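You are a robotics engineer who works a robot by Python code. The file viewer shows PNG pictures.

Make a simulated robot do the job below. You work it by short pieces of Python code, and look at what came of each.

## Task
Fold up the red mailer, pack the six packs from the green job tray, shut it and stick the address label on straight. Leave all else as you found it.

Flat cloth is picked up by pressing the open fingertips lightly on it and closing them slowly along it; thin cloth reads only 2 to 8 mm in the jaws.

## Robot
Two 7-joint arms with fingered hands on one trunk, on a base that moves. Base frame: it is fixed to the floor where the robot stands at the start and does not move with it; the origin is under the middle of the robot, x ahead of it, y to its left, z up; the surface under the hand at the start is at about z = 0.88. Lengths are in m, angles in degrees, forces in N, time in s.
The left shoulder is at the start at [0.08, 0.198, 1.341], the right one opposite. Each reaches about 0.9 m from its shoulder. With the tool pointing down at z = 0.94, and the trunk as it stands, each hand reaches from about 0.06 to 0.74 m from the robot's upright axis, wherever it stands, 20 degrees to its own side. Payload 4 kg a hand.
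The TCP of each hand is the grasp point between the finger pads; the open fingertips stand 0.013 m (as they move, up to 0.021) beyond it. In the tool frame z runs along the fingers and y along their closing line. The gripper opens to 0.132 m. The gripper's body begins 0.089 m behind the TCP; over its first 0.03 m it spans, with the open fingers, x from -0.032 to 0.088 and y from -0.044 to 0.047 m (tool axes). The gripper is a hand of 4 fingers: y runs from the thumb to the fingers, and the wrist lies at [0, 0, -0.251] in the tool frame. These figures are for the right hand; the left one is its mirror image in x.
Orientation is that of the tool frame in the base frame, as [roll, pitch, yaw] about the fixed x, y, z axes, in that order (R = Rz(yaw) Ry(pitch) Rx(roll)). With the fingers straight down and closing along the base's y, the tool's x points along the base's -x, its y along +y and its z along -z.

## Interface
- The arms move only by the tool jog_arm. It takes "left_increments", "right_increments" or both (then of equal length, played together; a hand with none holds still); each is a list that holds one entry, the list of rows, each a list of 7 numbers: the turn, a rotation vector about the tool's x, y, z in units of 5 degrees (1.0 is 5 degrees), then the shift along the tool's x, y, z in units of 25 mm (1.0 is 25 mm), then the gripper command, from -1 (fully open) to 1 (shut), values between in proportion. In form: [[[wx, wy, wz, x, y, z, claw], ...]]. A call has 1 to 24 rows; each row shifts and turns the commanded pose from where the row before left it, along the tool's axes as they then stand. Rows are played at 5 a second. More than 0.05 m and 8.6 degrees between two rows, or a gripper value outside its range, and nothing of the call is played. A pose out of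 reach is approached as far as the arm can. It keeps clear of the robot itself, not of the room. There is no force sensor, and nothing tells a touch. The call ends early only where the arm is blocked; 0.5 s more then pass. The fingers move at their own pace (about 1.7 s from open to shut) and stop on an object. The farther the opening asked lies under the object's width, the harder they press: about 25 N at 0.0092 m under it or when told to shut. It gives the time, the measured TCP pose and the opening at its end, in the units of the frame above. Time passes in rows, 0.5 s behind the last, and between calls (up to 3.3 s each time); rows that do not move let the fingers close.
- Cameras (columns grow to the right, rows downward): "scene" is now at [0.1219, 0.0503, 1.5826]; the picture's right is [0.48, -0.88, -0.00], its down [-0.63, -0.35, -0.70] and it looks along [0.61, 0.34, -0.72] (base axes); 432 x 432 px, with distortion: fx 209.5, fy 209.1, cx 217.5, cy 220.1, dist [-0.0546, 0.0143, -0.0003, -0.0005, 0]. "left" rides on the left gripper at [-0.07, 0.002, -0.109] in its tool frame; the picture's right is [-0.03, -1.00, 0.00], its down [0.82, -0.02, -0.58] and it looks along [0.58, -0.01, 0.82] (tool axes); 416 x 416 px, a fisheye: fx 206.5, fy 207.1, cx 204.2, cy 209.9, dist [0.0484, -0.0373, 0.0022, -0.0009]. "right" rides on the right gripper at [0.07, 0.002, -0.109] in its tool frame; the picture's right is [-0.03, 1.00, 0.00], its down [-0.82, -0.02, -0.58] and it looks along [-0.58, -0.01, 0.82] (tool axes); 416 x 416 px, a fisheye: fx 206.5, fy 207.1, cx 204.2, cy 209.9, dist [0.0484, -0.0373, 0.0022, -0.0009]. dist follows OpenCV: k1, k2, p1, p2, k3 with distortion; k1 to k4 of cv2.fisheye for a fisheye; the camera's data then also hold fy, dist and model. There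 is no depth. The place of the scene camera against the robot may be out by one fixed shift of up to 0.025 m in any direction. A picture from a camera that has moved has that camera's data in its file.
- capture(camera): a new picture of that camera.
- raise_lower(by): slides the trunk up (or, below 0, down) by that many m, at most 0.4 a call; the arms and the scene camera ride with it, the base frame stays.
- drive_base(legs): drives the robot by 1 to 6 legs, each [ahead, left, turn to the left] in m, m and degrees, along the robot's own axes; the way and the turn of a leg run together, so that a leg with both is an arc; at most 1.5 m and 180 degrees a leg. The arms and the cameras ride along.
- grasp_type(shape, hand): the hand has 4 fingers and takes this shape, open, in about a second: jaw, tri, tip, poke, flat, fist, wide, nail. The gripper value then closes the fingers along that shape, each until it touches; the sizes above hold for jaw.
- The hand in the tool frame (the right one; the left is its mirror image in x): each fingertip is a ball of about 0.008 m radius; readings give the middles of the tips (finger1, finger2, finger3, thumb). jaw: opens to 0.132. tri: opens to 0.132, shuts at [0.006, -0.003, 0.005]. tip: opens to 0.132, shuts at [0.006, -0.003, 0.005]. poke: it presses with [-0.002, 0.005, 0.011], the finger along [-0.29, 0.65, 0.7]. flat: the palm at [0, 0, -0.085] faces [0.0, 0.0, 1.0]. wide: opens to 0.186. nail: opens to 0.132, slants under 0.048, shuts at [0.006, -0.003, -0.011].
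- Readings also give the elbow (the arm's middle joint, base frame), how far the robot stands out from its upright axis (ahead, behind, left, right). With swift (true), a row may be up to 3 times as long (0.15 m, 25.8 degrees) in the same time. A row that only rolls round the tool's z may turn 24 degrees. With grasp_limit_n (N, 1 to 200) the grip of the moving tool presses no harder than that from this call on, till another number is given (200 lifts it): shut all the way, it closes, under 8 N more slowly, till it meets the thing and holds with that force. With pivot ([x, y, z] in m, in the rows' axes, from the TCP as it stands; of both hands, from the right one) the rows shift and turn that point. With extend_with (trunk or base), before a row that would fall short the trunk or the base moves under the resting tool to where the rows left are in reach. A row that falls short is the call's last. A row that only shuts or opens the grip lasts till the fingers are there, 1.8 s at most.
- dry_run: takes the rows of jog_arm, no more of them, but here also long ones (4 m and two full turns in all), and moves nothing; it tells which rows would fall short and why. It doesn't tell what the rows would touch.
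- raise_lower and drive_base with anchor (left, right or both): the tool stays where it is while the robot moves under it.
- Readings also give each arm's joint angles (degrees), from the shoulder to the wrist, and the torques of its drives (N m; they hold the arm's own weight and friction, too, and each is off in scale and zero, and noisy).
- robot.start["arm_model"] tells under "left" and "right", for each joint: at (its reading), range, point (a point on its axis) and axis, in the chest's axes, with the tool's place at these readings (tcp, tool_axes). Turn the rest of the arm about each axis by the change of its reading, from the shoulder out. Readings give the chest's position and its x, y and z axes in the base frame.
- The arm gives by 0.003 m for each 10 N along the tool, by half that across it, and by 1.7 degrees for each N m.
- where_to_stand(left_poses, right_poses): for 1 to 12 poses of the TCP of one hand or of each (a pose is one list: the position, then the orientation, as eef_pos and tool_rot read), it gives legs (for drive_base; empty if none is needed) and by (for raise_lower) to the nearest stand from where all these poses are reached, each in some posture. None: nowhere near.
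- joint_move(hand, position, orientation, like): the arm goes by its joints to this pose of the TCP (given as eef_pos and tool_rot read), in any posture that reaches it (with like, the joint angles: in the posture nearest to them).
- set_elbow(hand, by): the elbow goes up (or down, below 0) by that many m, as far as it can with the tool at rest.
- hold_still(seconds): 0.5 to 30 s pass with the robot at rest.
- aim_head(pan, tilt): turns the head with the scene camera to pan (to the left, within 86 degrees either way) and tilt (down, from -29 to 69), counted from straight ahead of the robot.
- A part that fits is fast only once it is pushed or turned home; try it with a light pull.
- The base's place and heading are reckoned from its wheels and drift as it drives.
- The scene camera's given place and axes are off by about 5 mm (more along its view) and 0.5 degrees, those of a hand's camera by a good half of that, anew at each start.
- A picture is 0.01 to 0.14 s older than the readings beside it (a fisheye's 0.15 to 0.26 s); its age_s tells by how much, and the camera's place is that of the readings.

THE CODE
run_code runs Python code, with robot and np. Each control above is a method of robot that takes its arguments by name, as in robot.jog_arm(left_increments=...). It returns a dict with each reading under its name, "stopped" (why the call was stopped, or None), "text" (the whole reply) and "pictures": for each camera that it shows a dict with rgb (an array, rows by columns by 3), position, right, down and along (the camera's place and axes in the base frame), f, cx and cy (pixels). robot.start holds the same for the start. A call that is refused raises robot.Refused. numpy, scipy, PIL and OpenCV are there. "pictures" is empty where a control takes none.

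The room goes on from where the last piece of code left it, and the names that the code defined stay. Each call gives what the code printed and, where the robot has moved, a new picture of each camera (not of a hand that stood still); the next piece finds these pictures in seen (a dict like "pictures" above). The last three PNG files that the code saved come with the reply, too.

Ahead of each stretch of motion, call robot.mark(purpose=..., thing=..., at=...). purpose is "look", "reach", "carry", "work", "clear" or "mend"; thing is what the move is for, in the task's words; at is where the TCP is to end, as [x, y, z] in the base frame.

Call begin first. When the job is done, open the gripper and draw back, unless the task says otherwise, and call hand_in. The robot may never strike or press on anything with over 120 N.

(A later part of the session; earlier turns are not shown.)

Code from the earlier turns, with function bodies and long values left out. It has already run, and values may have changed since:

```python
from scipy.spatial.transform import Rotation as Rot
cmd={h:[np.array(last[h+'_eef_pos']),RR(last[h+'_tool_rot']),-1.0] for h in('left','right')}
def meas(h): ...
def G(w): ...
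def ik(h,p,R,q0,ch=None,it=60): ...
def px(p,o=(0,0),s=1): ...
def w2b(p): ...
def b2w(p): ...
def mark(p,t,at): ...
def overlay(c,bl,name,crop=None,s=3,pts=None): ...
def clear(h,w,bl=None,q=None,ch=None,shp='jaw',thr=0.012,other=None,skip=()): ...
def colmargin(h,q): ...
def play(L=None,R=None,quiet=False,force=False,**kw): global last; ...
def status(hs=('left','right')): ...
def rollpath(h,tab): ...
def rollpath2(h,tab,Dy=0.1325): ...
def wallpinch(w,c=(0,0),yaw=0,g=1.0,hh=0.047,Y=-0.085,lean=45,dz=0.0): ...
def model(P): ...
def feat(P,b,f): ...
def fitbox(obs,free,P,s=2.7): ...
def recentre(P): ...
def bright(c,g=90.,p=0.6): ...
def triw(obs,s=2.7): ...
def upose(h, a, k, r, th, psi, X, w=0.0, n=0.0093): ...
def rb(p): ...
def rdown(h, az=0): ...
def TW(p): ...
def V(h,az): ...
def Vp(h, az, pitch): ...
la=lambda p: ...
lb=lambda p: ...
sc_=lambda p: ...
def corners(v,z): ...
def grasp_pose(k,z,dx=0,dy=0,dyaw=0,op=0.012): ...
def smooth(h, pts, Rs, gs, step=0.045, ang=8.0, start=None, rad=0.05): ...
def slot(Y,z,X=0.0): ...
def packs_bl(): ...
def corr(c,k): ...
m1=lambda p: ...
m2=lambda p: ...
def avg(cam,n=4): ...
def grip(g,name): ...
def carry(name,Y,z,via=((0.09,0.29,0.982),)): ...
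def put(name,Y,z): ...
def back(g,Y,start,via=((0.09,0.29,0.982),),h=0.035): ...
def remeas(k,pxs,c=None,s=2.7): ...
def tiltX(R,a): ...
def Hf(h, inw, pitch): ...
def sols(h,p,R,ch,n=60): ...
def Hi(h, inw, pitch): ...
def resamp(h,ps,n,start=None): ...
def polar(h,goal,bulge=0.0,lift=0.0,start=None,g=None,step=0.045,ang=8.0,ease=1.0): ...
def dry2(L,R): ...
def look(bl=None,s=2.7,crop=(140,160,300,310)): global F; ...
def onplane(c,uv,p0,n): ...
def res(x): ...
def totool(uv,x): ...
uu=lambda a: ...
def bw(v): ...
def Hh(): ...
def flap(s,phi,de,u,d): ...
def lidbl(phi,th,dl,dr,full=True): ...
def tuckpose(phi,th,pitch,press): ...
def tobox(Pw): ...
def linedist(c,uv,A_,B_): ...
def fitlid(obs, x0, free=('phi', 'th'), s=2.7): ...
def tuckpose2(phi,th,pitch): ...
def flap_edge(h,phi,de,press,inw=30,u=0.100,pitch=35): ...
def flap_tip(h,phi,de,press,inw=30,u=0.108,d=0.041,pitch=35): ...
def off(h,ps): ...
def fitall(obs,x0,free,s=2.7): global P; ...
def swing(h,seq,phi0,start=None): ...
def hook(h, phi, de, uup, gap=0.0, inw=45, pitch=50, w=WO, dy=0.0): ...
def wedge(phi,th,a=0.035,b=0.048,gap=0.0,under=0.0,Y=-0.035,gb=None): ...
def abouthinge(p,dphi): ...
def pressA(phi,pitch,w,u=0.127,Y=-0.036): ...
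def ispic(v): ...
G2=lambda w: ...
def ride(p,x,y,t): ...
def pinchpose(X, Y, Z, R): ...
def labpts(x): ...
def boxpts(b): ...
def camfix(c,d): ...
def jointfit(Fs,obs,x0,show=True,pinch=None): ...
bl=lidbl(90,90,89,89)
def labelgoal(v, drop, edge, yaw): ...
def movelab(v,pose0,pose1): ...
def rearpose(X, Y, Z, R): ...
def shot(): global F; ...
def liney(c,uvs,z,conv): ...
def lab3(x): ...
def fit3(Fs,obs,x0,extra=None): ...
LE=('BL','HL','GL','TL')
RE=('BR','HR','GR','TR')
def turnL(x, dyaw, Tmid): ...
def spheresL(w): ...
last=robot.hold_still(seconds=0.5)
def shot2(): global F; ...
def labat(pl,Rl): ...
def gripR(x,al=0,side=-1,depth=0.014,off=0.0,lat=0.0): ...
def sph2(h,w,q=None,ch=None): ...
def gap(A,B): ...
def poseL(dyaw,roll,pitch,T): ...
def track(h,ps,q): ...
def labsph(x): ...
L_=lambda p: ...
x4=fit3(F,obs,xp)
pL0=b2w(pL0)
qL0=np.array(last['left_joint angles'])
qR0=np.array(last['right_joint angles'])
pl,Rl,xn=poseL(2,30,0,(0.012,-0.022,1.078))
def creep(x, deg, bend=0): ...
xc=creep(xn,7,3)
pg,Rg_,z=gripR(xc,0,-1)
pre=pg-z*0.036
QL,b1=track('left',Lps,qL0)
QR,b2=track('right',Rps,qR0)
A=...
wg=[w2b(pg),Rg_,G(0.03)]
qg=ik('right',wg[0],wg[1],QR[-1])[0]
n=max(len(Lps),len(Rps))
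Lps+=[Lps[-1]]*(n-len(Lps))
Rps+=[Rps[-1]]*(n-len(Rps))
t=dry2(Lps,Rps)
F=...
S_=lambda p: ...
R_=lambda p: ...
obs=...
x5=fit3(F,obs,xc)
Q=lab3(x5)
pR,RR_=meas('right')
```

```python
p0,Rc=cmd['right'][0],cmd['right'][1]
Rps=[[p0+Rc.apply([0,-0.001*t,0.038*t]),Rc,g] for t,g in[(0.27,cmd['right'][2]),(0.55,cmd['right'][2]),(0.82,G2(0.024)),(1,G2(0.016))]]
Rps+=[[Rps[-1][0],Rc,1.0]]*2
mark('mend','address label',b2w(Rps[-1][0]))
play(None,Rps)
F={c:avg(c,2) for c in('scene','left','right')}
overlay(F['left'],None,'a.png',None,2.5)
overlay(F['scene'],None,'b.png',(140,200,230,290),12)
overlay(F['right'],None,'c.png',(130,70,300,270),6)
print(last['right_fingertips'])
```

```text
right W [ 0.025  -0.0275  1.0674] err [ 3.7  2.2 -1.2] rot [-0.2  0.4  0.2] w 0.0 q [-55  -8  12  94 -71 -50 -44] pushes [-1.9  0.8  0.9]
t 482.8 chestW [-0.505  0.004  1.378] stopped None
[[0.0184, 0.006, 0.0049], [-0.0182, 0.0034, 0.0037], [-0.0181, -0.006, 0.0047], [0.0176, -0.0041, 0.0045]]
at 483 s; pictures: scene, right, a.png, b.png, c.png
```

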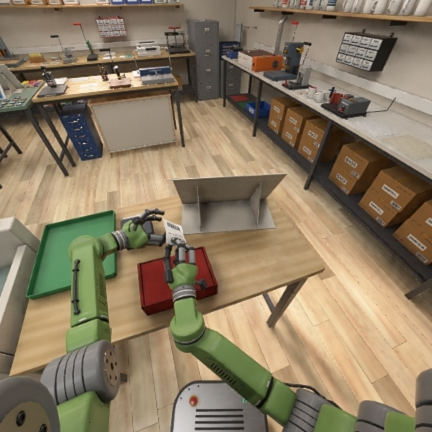

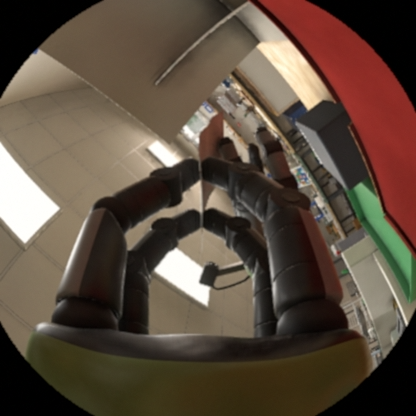

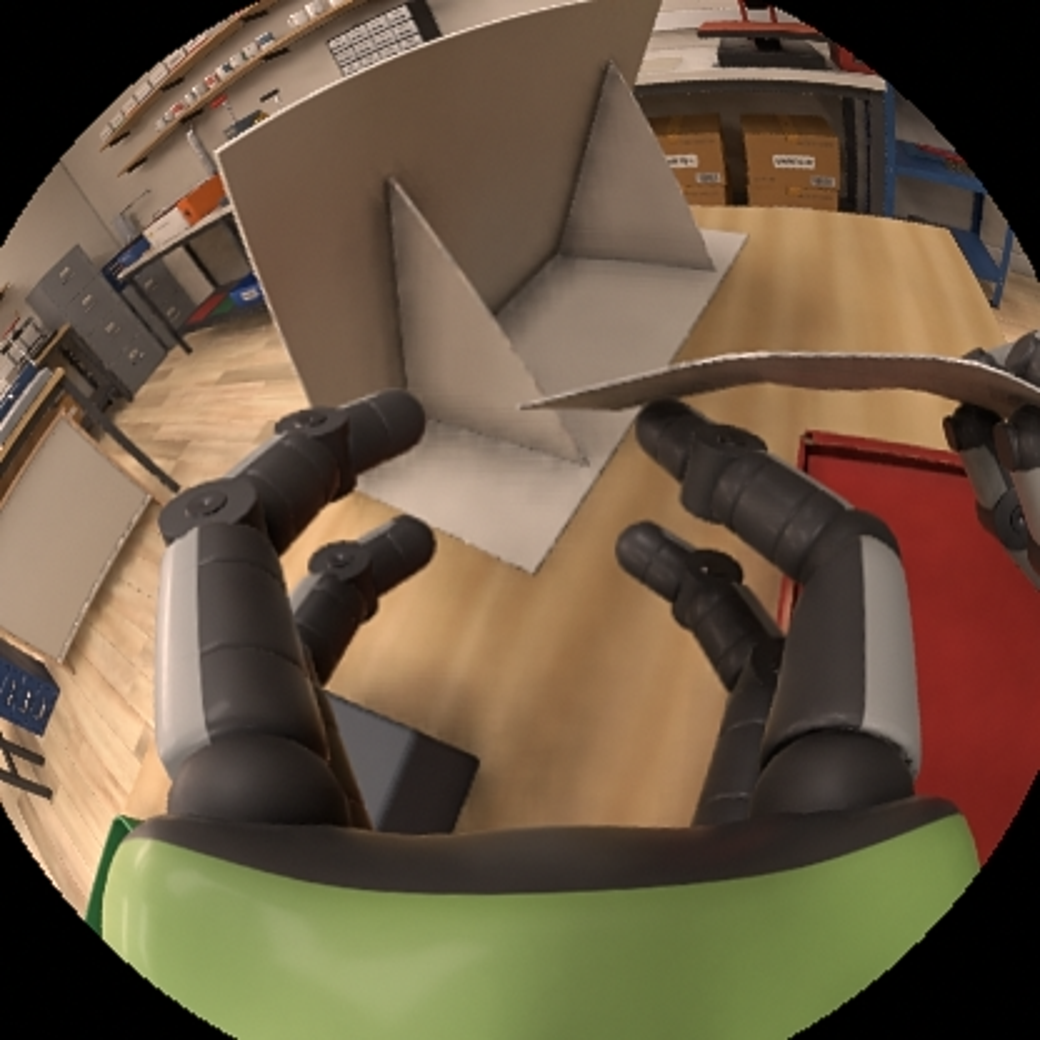

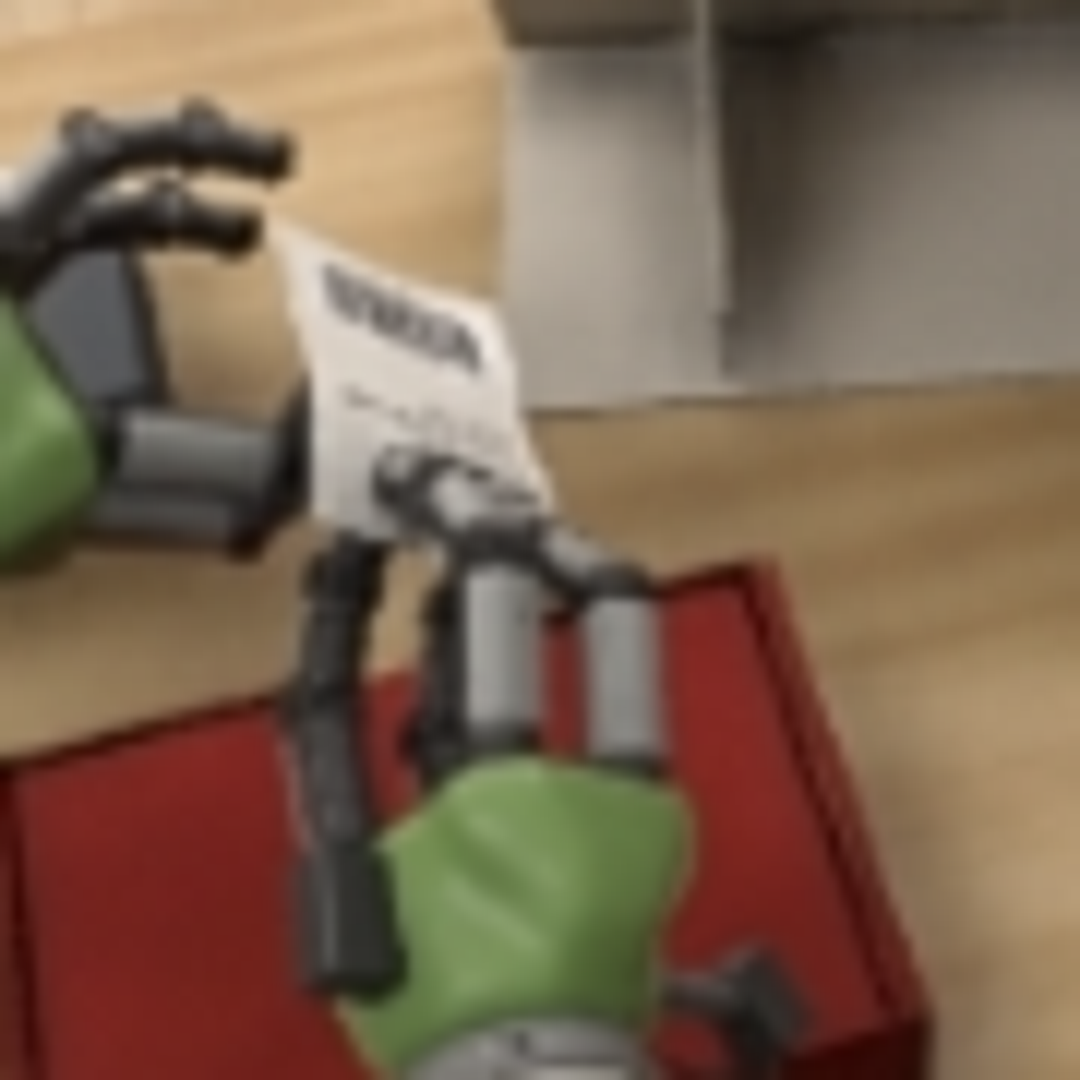

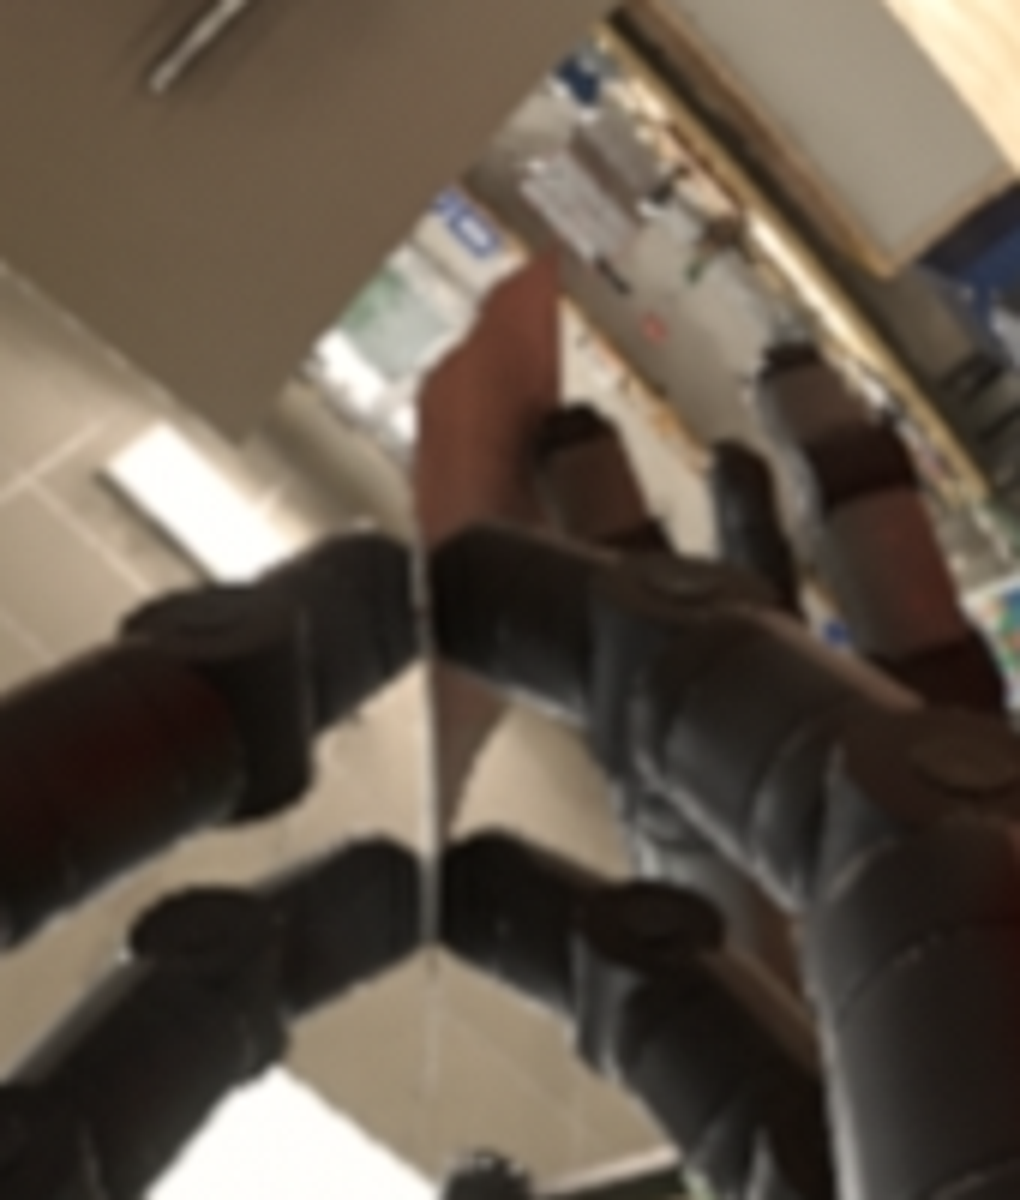

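```python
p0,Rc=cmd['right'][0],cmd['right'][1]
Rps=[[p0+Rc.apply([0,-0.012*t,-0.04*t]),Rc,1.0] for t in np.linspace(0,1,8)[1:]]
mark('mend','address label',b2w(Rps[-1][0]))
play(None,Rps); status()
F={c:avg(c,2) for c in('scene','left','right')}
overlay(F['left'],None,'a.png',None,2.5)
overlay(F['scene'],None,'b.png',(140,200,230,290),12)
overlay(F['right'],None,'c.png',(130,70,300,270),6)
print(last['right_fingertips'],last['left_fingertips'])
```

```text
right W [-0.0184 -0.0346  1.0748] err [ 1.2 -0.3 -0.6] rot [-0.2  0.4  0.2] w 0.0 q [-59 -15  14 101 -70 -54 -44] pushes [-0.2  0.7 -0.6]
t 484.6 chestW [-0.506  0.003  1.378] stopped None
left W [ 0.1395 -0.0018  1.0454] err [ 2.   0.6 -0.7] rot [0.1 0.  0. ] w 0.0494 q [ 23 -24  81  33  92 -81  11] pushes [ 0.6 -0.3 -0. ]
right W [-0.0184 -0.0346  1.0748] err [ 1.2 -0.3 -0.6] rot [-0.2  0.4  0.2] w 0.0 q [-59 -15  14 101 -70 -54 -44] pushes [-0.2  0.7 -0.6]
t 484.6 chestW [-0.506  0.003  1.378] stopped None
[[0.0184, 0.006, 0.0049], [-0.0182, 0.0034, 0.0037], [-0.0181, -0.006, 0.0047], [0.0176, -0.0041, 0.0045]] [[-0.0179, 0.0332, 0.0048], [0.0184, 0.0329, 0.0055], [0.0179, -0.0331, 0.0056], [-0.0181, -0.0329, 0.005]]
at 485 s; pictures: scene, right, a.png, b.png, c.png
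```

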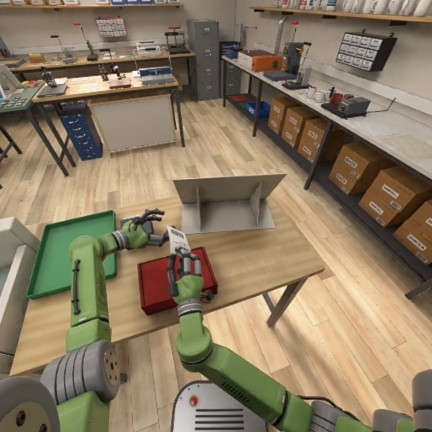

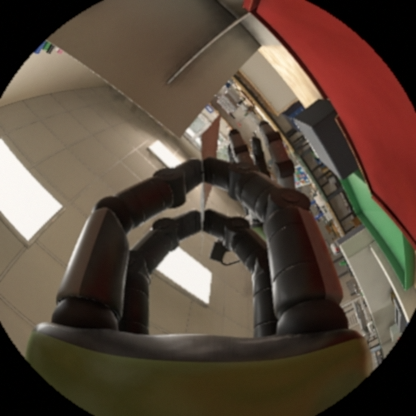

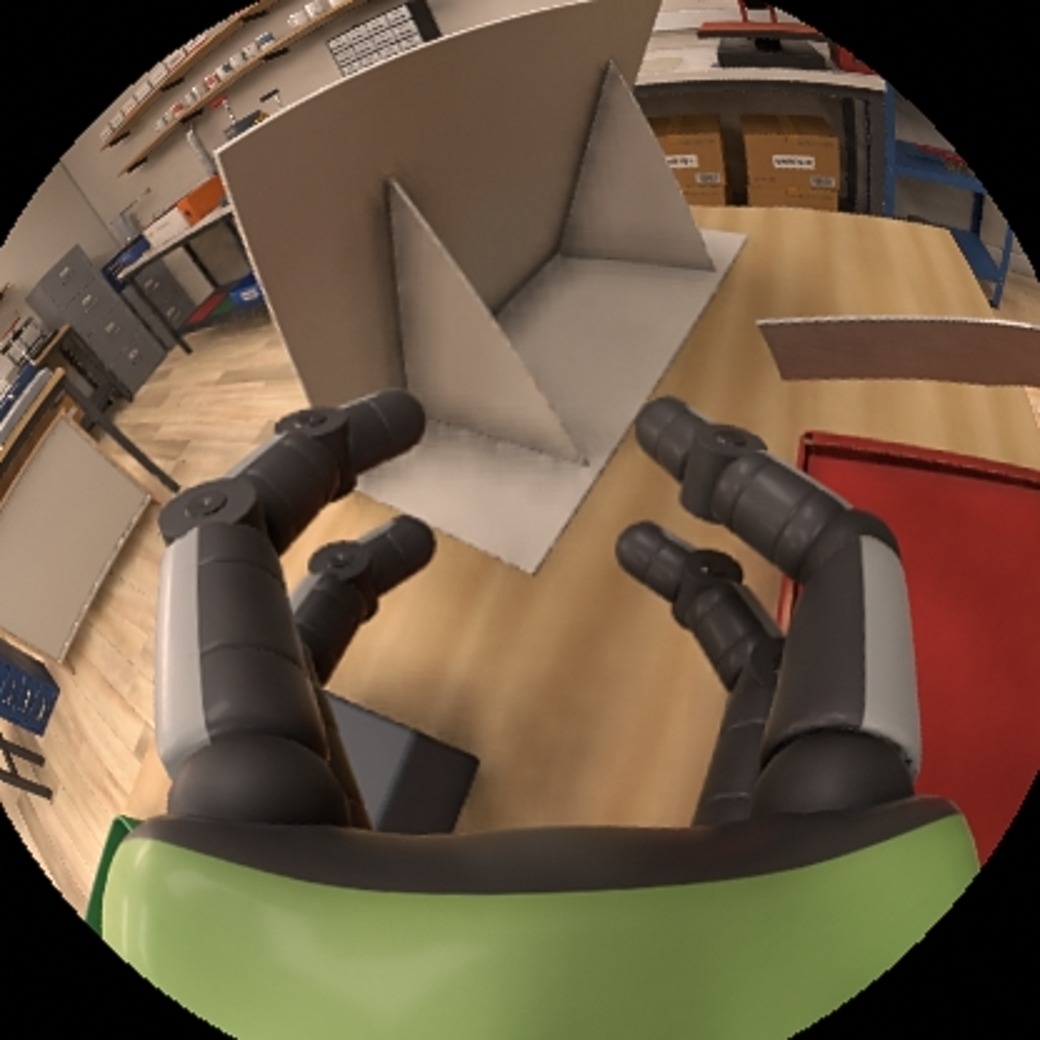

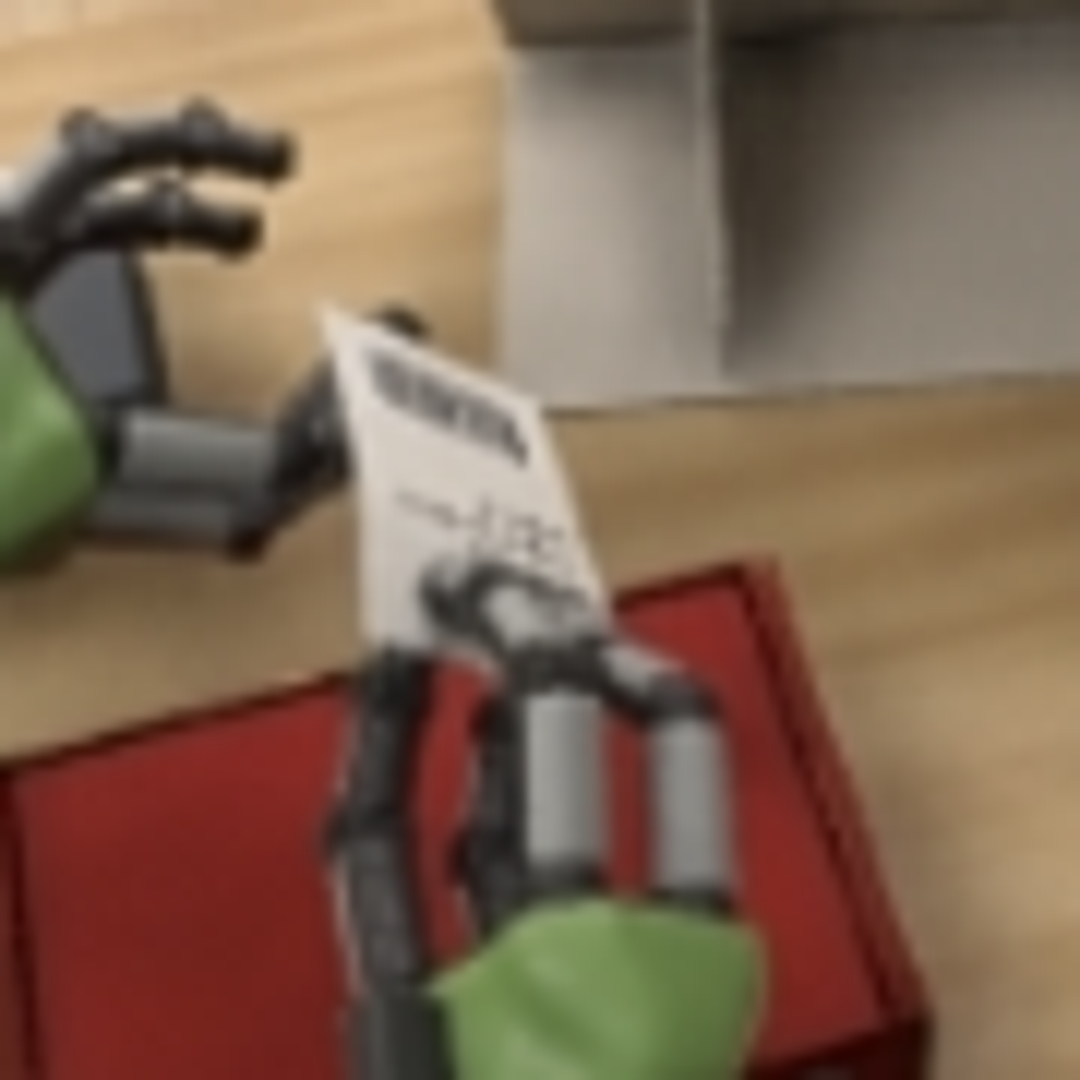

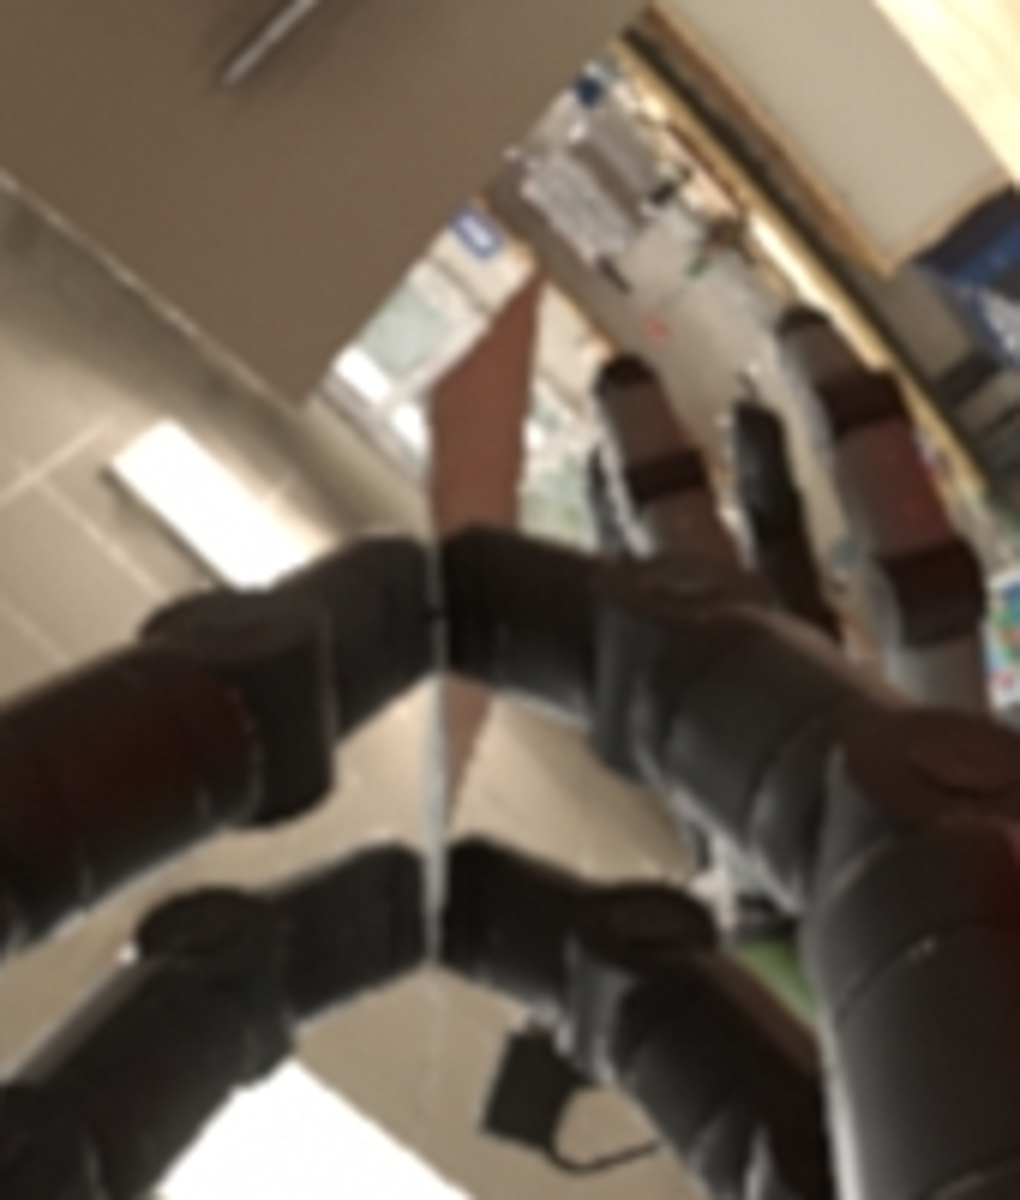

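```python
S_=lambda p:px(p,(140,200),12); R_=lambda p:px(p,(130,70),6); L_=lambda p:px(p,(0,0),2.5)
obs={'scene':[('BR',S_((320,302)),.7),('BL',S_((538,400)),.7),('TR',S_((366,640)),.7),(('TL','TR'),S_((470,662)),.8),(LE,S_((605,610)),.7),(RE,S_((360,500)),.7)],
'right':[('BL',R_((545,262)),1),(('BL','BR'),R_((520,520)),1),(('TL','TR'),R_((435,1050)),.7),(('TL','TR'),R_((430,450)),1),(RE,R_((470,760)),1),(LE,R_((470,340)),1)],
'left':[('BR',L_((755,322)),1),('BL',L_((782,379)),1),(RE,L_((1030,325)),1.5),(LE,L_((1030,385)),1.5)]}
x0=x5.copy(); x0[:3]+=[-0.04,-0.007,0.007]
x6=fit3(F,obs,x0)
pR,RR_=meas('right'); Q=lab3(x6)
for k in Q: print(k,np.round(RR_.inv().apply(w2b(Q[k])-pR),4))
```

```text
cost 32.9 [-2.1 -1.3 -1.6 -1.5 -1.1 -2.6  0.5  1.2  0.6 -2.2  0.2  1.2  3.1 -3.3
  1.9  1.8  0.4  2.   0.8 -1.7  1.7  0.4  0.1  0.5]
hinges [ 2.7 15.3]
BL [ 0.0842 -0.0586  1.0445]; BR [ 0.0887 -0.0061  1.1003]; HL [ 0.0467 -0.0612  1.0499]; HR [ 0.0512 -0.0086  1.1057]; GL [ 0.0089 -0.0624  1.0541]; GR [ 0.0134 -0.0099  1.1099]; TL [-0.0285 -0.0563  1.0514]; TR [-0.024  -0.0037  1.1072]; 
axis [0.059 0.685 0.727] end dir [ 0.984 -0.161  0.072] face [-0.166 -0.711  0.683]
BL [0.0346 0.0149 0.103 ]
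BR [-0.042   0.0103  0.1052]
HL [0.0341 0.0059 0.0661]
HR [-0.0425  0.0013  0.0683]
GL [ 0.0335 -0.0014  0.0288]
GR [-0.0431 -0.006   0.031 ]
TL [ 0.0322  0.0014 -0.0091]
TR [-0.0444 -0.0032 -0.0069]
at 485 s; pictures: none, as the robot has not moved
```

```python
qL0=np.array(last['left_joint angles']); qR0=np.array(last['right_joint angles'])
Tl={k:RR_.inv().apply(w2b(Q[k])-pR) for k in Q}
def labR(w,sag=0.008):
    return {k:b2w(w[0]+w[1].apply(v+[0,sag*max(0,v[2]-0.03)/0.074,0])) for k,v in Tl.items()}
def labsphR(w):
    Q=labR(w); pts=[Q[a+'L']+(Q[a+'R']-Q[a+'L'])*t for a in'BHGT' for t in(0,.25,.5,.75,1)]; return np.c_[[w2b(p) for p in pts],np.zeros(20)],np.array(['label']*20)
Rh=Hf('right',1.2,10); ph=np.array([-0.053,0.0,1.015])
Rps=smooth('right',[ph],[Rh],[None],step=0.012,ang=4.2); QR,b2=track('right',Rps,qR0)
for az,pit in[(90,55),(90,65)]:
    RL=Hf('left',az,pit); wl=np.array([0.035,0.10,1.035])
    Lps=smooth('left',[(0.135,0.075,1.075),wl],[None,RL],[G(0.0),None],step=0.03,ang=8,rad=0.04); QL,b1=track('left',Lps,qL0)
    n=max(len(Lps),len(Rps)); print(len(Lps),len(Rps),b1,b2)
    for i in range(n):
        il,ir=min(i,len(Lps)-1),min(i,len(Rps)-1); wL=[Lps[il][0],Lps[il][1],G(0.05*max(0,1-i/5))]
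        A=sph2('left',wL,QL[il]); B=sph2('right',Rps[ir],QR[ir]); g=gap(B,A); g2=gap(A,labsphR(Rps[ir]))
        if i%2==0 or i==n-1: print(i,np.round(QL[il]).astype(int),'%.3f'%colmargin('left',QL[il]),np.round(QR[ir]).astype(int),round(g[0]*1000),g[1],g[2],'| label',round(g2[0]*1000),'low %.3f'%min(p[2] for p in labR(Rps[ir]).values()),clear('left',wL,bl,QL[il]),clear('right',Rps[ir],bl,QR[ir]))
    # pressing poses
    wR=[w2b((-0.062,0.001,0.975)),Hf('right',1.2,36),1.0]; qR=track('right',smooth('right',[b2w(wR[0])],[wR[1]],[None],start=Rps[-1]),QR[-1])[0][-1]; q=QL[-1]
    for p in[(0.005,0.035,0.968),(0.005,0.008,0.968),(0.005,-0.018,0.968)]:
        w=[w2b(p),RL,1.0]; q,e,a=ik('left',w[0],w[1],q); g=gap(sph2('right',wR,qR),sph2('left',w,q)); print(p,np.round(q).astype(int),'%.3f'%colmargin('left',q),round(e,4),round(g[0]*1000),g[1],g[2])
```

```text
13 11 2.1130350447322192e-05 0.00017665618546712614
0 [ 24 -26  85  32  89 -82  20] 0.049 [-60 -15  14 101 -69 -54 -48] 77 tip mid | label 5 low 1.034 [] []
2 [ 26 -27  93  29  82 -86  40] 0.047 [-60 -17  15 101 -67 -53 -57] 97 tip mid | label 22 low 1.021 [] []
4 [ 27 -25  95  30  78 -95  62] 0.054 [-61 -18  16 101 -64 -53 -67] 114 tip mid | label 42 low 1.009 [] []
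6 [  28  -25   95   33   77 -106   83] 0.055 [-62 -20  17 100 -61 -54 -76] 117 tip mid | label 53 low 0.997 [] []
8 [  28  -25   95   34   78 -115  102] 0.055 [-63 -20  19 100 -57 -55 -86] 108 tip dist | label 56 low 0.986 [] []
10 [  28  -24   95   33   81 -125  121] 0.058 [-64 -21  20  99 -54 -57 -95] 97 tip tip | label 59 low 0.975 [] []
12 [  28  -22   95   29   87 -135  139] 0.064 [-64 -21  20  99 -54 -57 -95] 81 tip tip | label 51 low 0.975 [] []
(0.005, 0.035, 0.968) [  20  -32   88   42   76 -120  134] 0.028 0.0 24 tip dist
(0.005, 0.008, 0.968) [  15  -32   87   42   74 -116  135] 0.025 0.0 25 tip dist
(0.005, -0.018, 0.968) [  11  -31   86   42   72 -113  137] 0.023 0.0 21 tip mid
13 11 2.3466030633387125e-05 0.00017665618546712614
0 [ 24 -27  86  33  87 -81  20] 0.046 [-60 -15  14 101 -69 -54 -48] 77 tip mid | label 5 low 1.034 [] []
2 [ 25 -29  95  30  79 -84  40] 0.039 [-60 -17  15 101 -67 -53 -57] 95 tip mid | label 21 low 1.021 [] []
4 [ 26 -28  95  35  73 -93  64] 0.044 [-61 -18  16 101 -64 -53 -67] 111 tip mid | label 42 low 1.009 [] []
6 [  26  -28   95   39   70 -104   85] 0.044 [-62 -20  17 100 -61 -54 -76] 113 tip mid | label 53 low 0.997 [] []
8 [  24  -27   95   41   70 -115  106] 0.045 [-63 -20  19 100 -57 -55 -86] 106 tip mid | label 56 low 0.986 [] []
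10 [  23  -25   95   39   73 -126  125] 0.050 [-64 -21  20  99 -54 -57 -95] 95 tip dist | label 58 low 0.975 [] []
12 [  23  -22   95   35   79 -138  145] 0.058 [-64 -21  20  99 -54 -57 -95] 80 tip tip | label 50 low 0.975 [] []
(0.005, 0.035, 0.968) [  14  -31   86   46   68 -123  141] 0.025 0.0 23 tip dist
(0.005, 0.008, 0.968) [  10  -30   86   46   66 -120  143] 0.023 0.0 24 tip dist
(0.005, -0.018, 0.968) [   6  -29   85   46   64 -118  146] 0.021 0.0 21 tip mid
at 485 s; pictures: none, as the robot has not moved
```

```python
RL=Hf('left',90,58); wl=np.array([0.035,0.10,1.035]); p=b2w(cmd['left'][0])
Lps=smooth('left',[p+[0.014,0.035,0.0],(0.125,0.085,1.07),wl],[cmd['left'][1],None,RL],[1.0,None,None],step=0.026,ang=8,rad=0.03); QL,b1=track('left',Lps,qL0)
Rps=[list(cmd['right'])]*2+smooth('right',[ph],[Rh],[None],step=0.012,ang=4.0); QR,b2=track('right',Rps,qR0)
n=max(len(Lps),len(Rps)); print(len(Lps),len(Rps),b1,b2); mn=9
for i in range(n):
    il,ir=min(i,len(Lps)-1),min(i,len(Rps)-1); wL=[Lps[il][0],Lps[il][1],G(0.05*max(0,1-i/5))]
    A=sph2('left',wL,QL[il]); B=sph2('right',Rps[ir],QR[ir]); g=gap(B,A); g2=gap(A,labsphR(Rps[ir])); mn=min(mn,g2[0]); c=clear('left',wL,bl,QL[il])+clear('right',Rps[ir],bl,QR[ir])
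    print(i,round(g[0]*1000),round(g2[0]*1000),g2[1],'%.3f'%colmargin('left',QL[il]),c,end=' | ')
Lps+=[Lps[-1]]*(n-len(Lps)); Rps+=[Rps[-1]]*(n-len(Rps)); print(); t=dry2(Lps,Rps)
if 'every row' in t and mn>0.01:
    mark('carry','address label',ph)
    play(Lps,Rps,force=True)
    F={c:avg(c,4) for c in('scene','left','right')}
    overlay(F['left'],None,'a.png',None,2.8)
    overlay(F['scene'],None,'b.png',(130,225,225,320),12)
    overlay(F['right'],None,'c.png',None,2.8)
```

```text
14 14 9.848690732595594e-05 0.00020294770678746756
0 91 31 dist 0.068 [] | 1 101 39 dist 0.067 [] | 2 105 34 dist 0.059 [] | 3 111 38 dist 0.053 [] | 4 115 48 dist 0.049 [] | 5 117 57 dist 0.047 [] | 6 117 56 dist 0.046 [] | 7 114 53 tip 0.045 [] | 8 109 51 tip 0.045 [] | 9 104 51 tip 0.047 [] | 10 99 53 tip 0.049 [] | 11 93 51 tip 0.053 [] | 12 87 50 tip 0.057 [] | 13 81 51 tip 0.062 [] | 
['every row is in reach', 'left fingertips at the last pose, as now bent (base frame): [[0.86, 0.311, 1.013], [0.895, 0.319, 1.013], [0.882, 0.374, 1.048], [0.847, 0.365, 1.048]]']
left W [0.0343 0.1023 1.0353] err [-0.7  2.3  0.3] rot [ 0.4  0.1 -0. ] w 0.0001 q [  27  -21   89   40   88 -141  147] pushes [-2.2  0.1  1.5]
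right W [-0.0519  0.0012  1.0138] err [ 1.1  1.2 -1.2] rot [-0.2 -0.   0.2] w 0.0 q [-64 -21  20  99 -54 -56 -95] pushes [ 1.   0.5 -0. ]
t 488.0 chestW [-0.507  0.005  1.38 ] stopped None
at 488 s; pictures: scene, right, left, a.png, b.png, c.png
```

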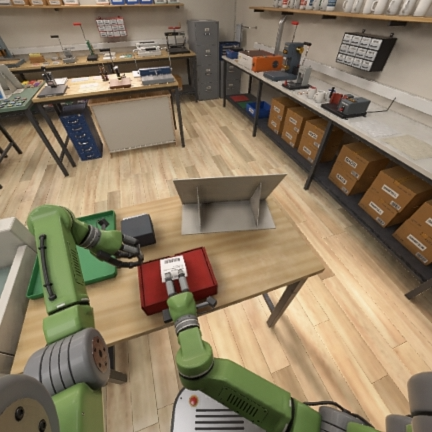

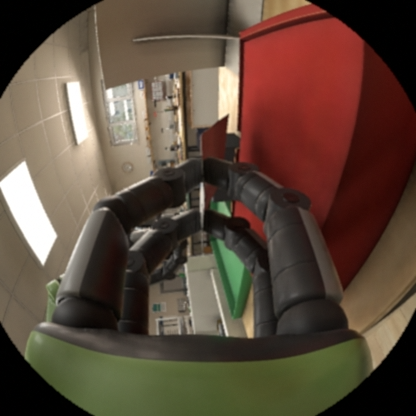

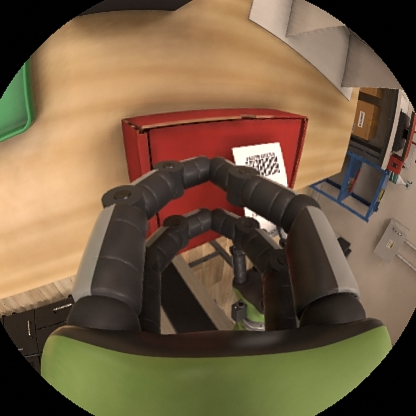

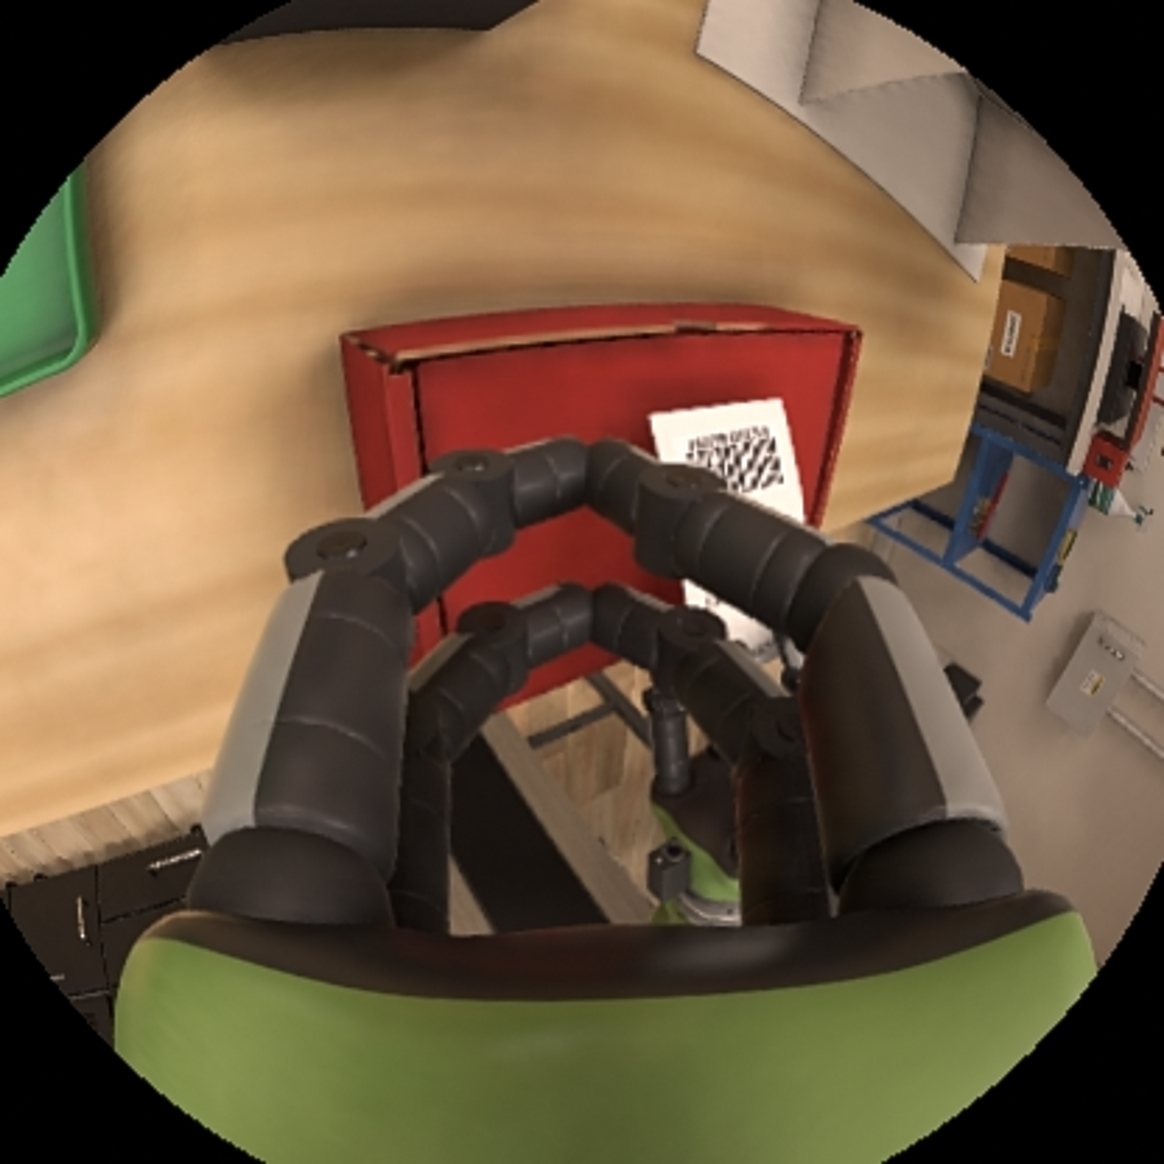

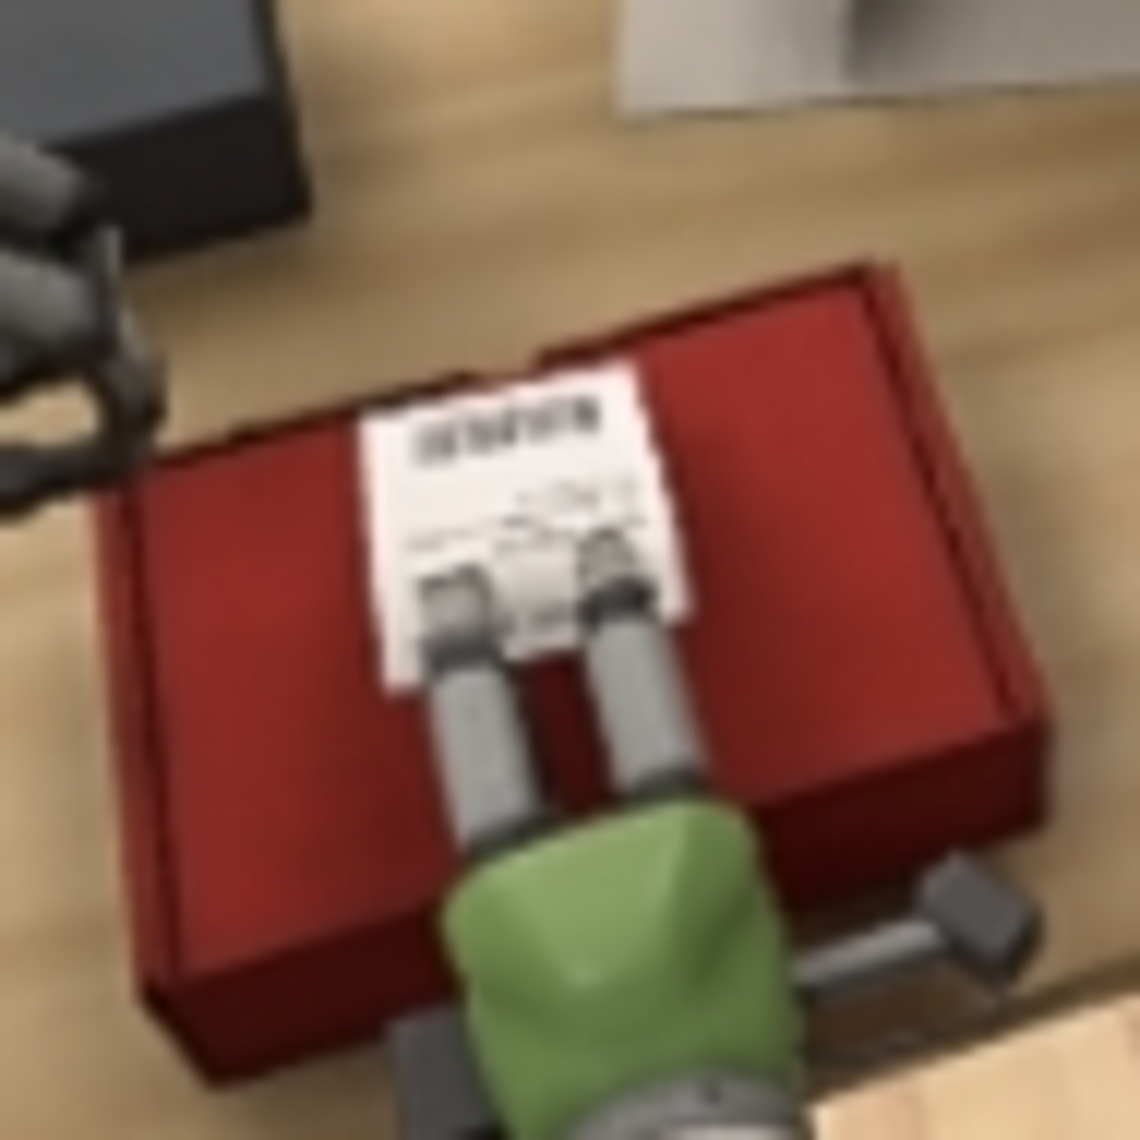

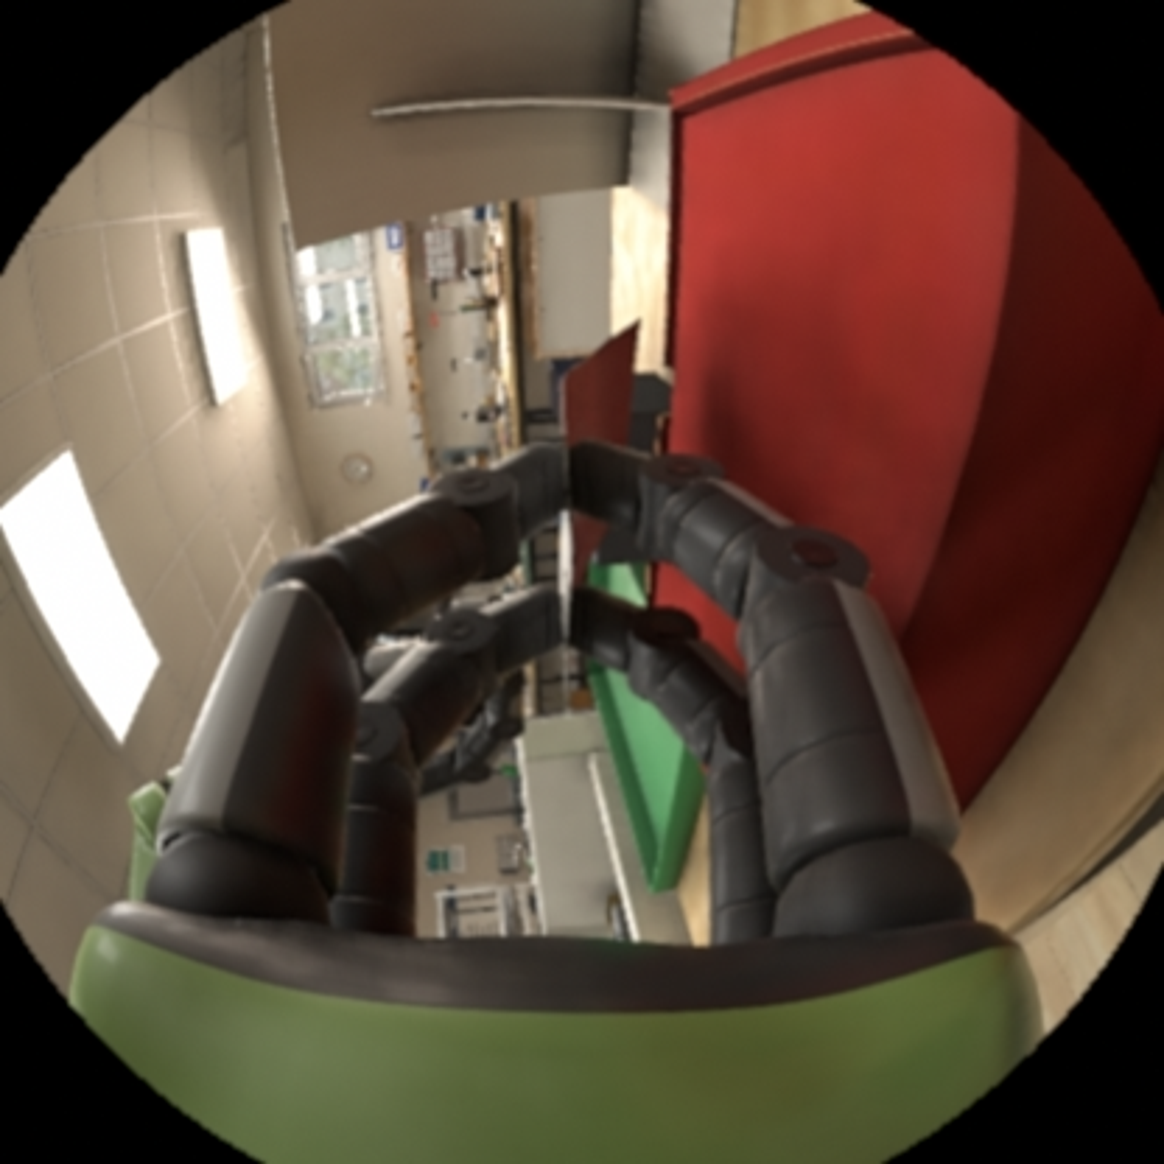

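```python
overlay(F['left'],None,'a.png',(110,95,320,260),6)
```

```text
at 488 s; pictures: a.png
```

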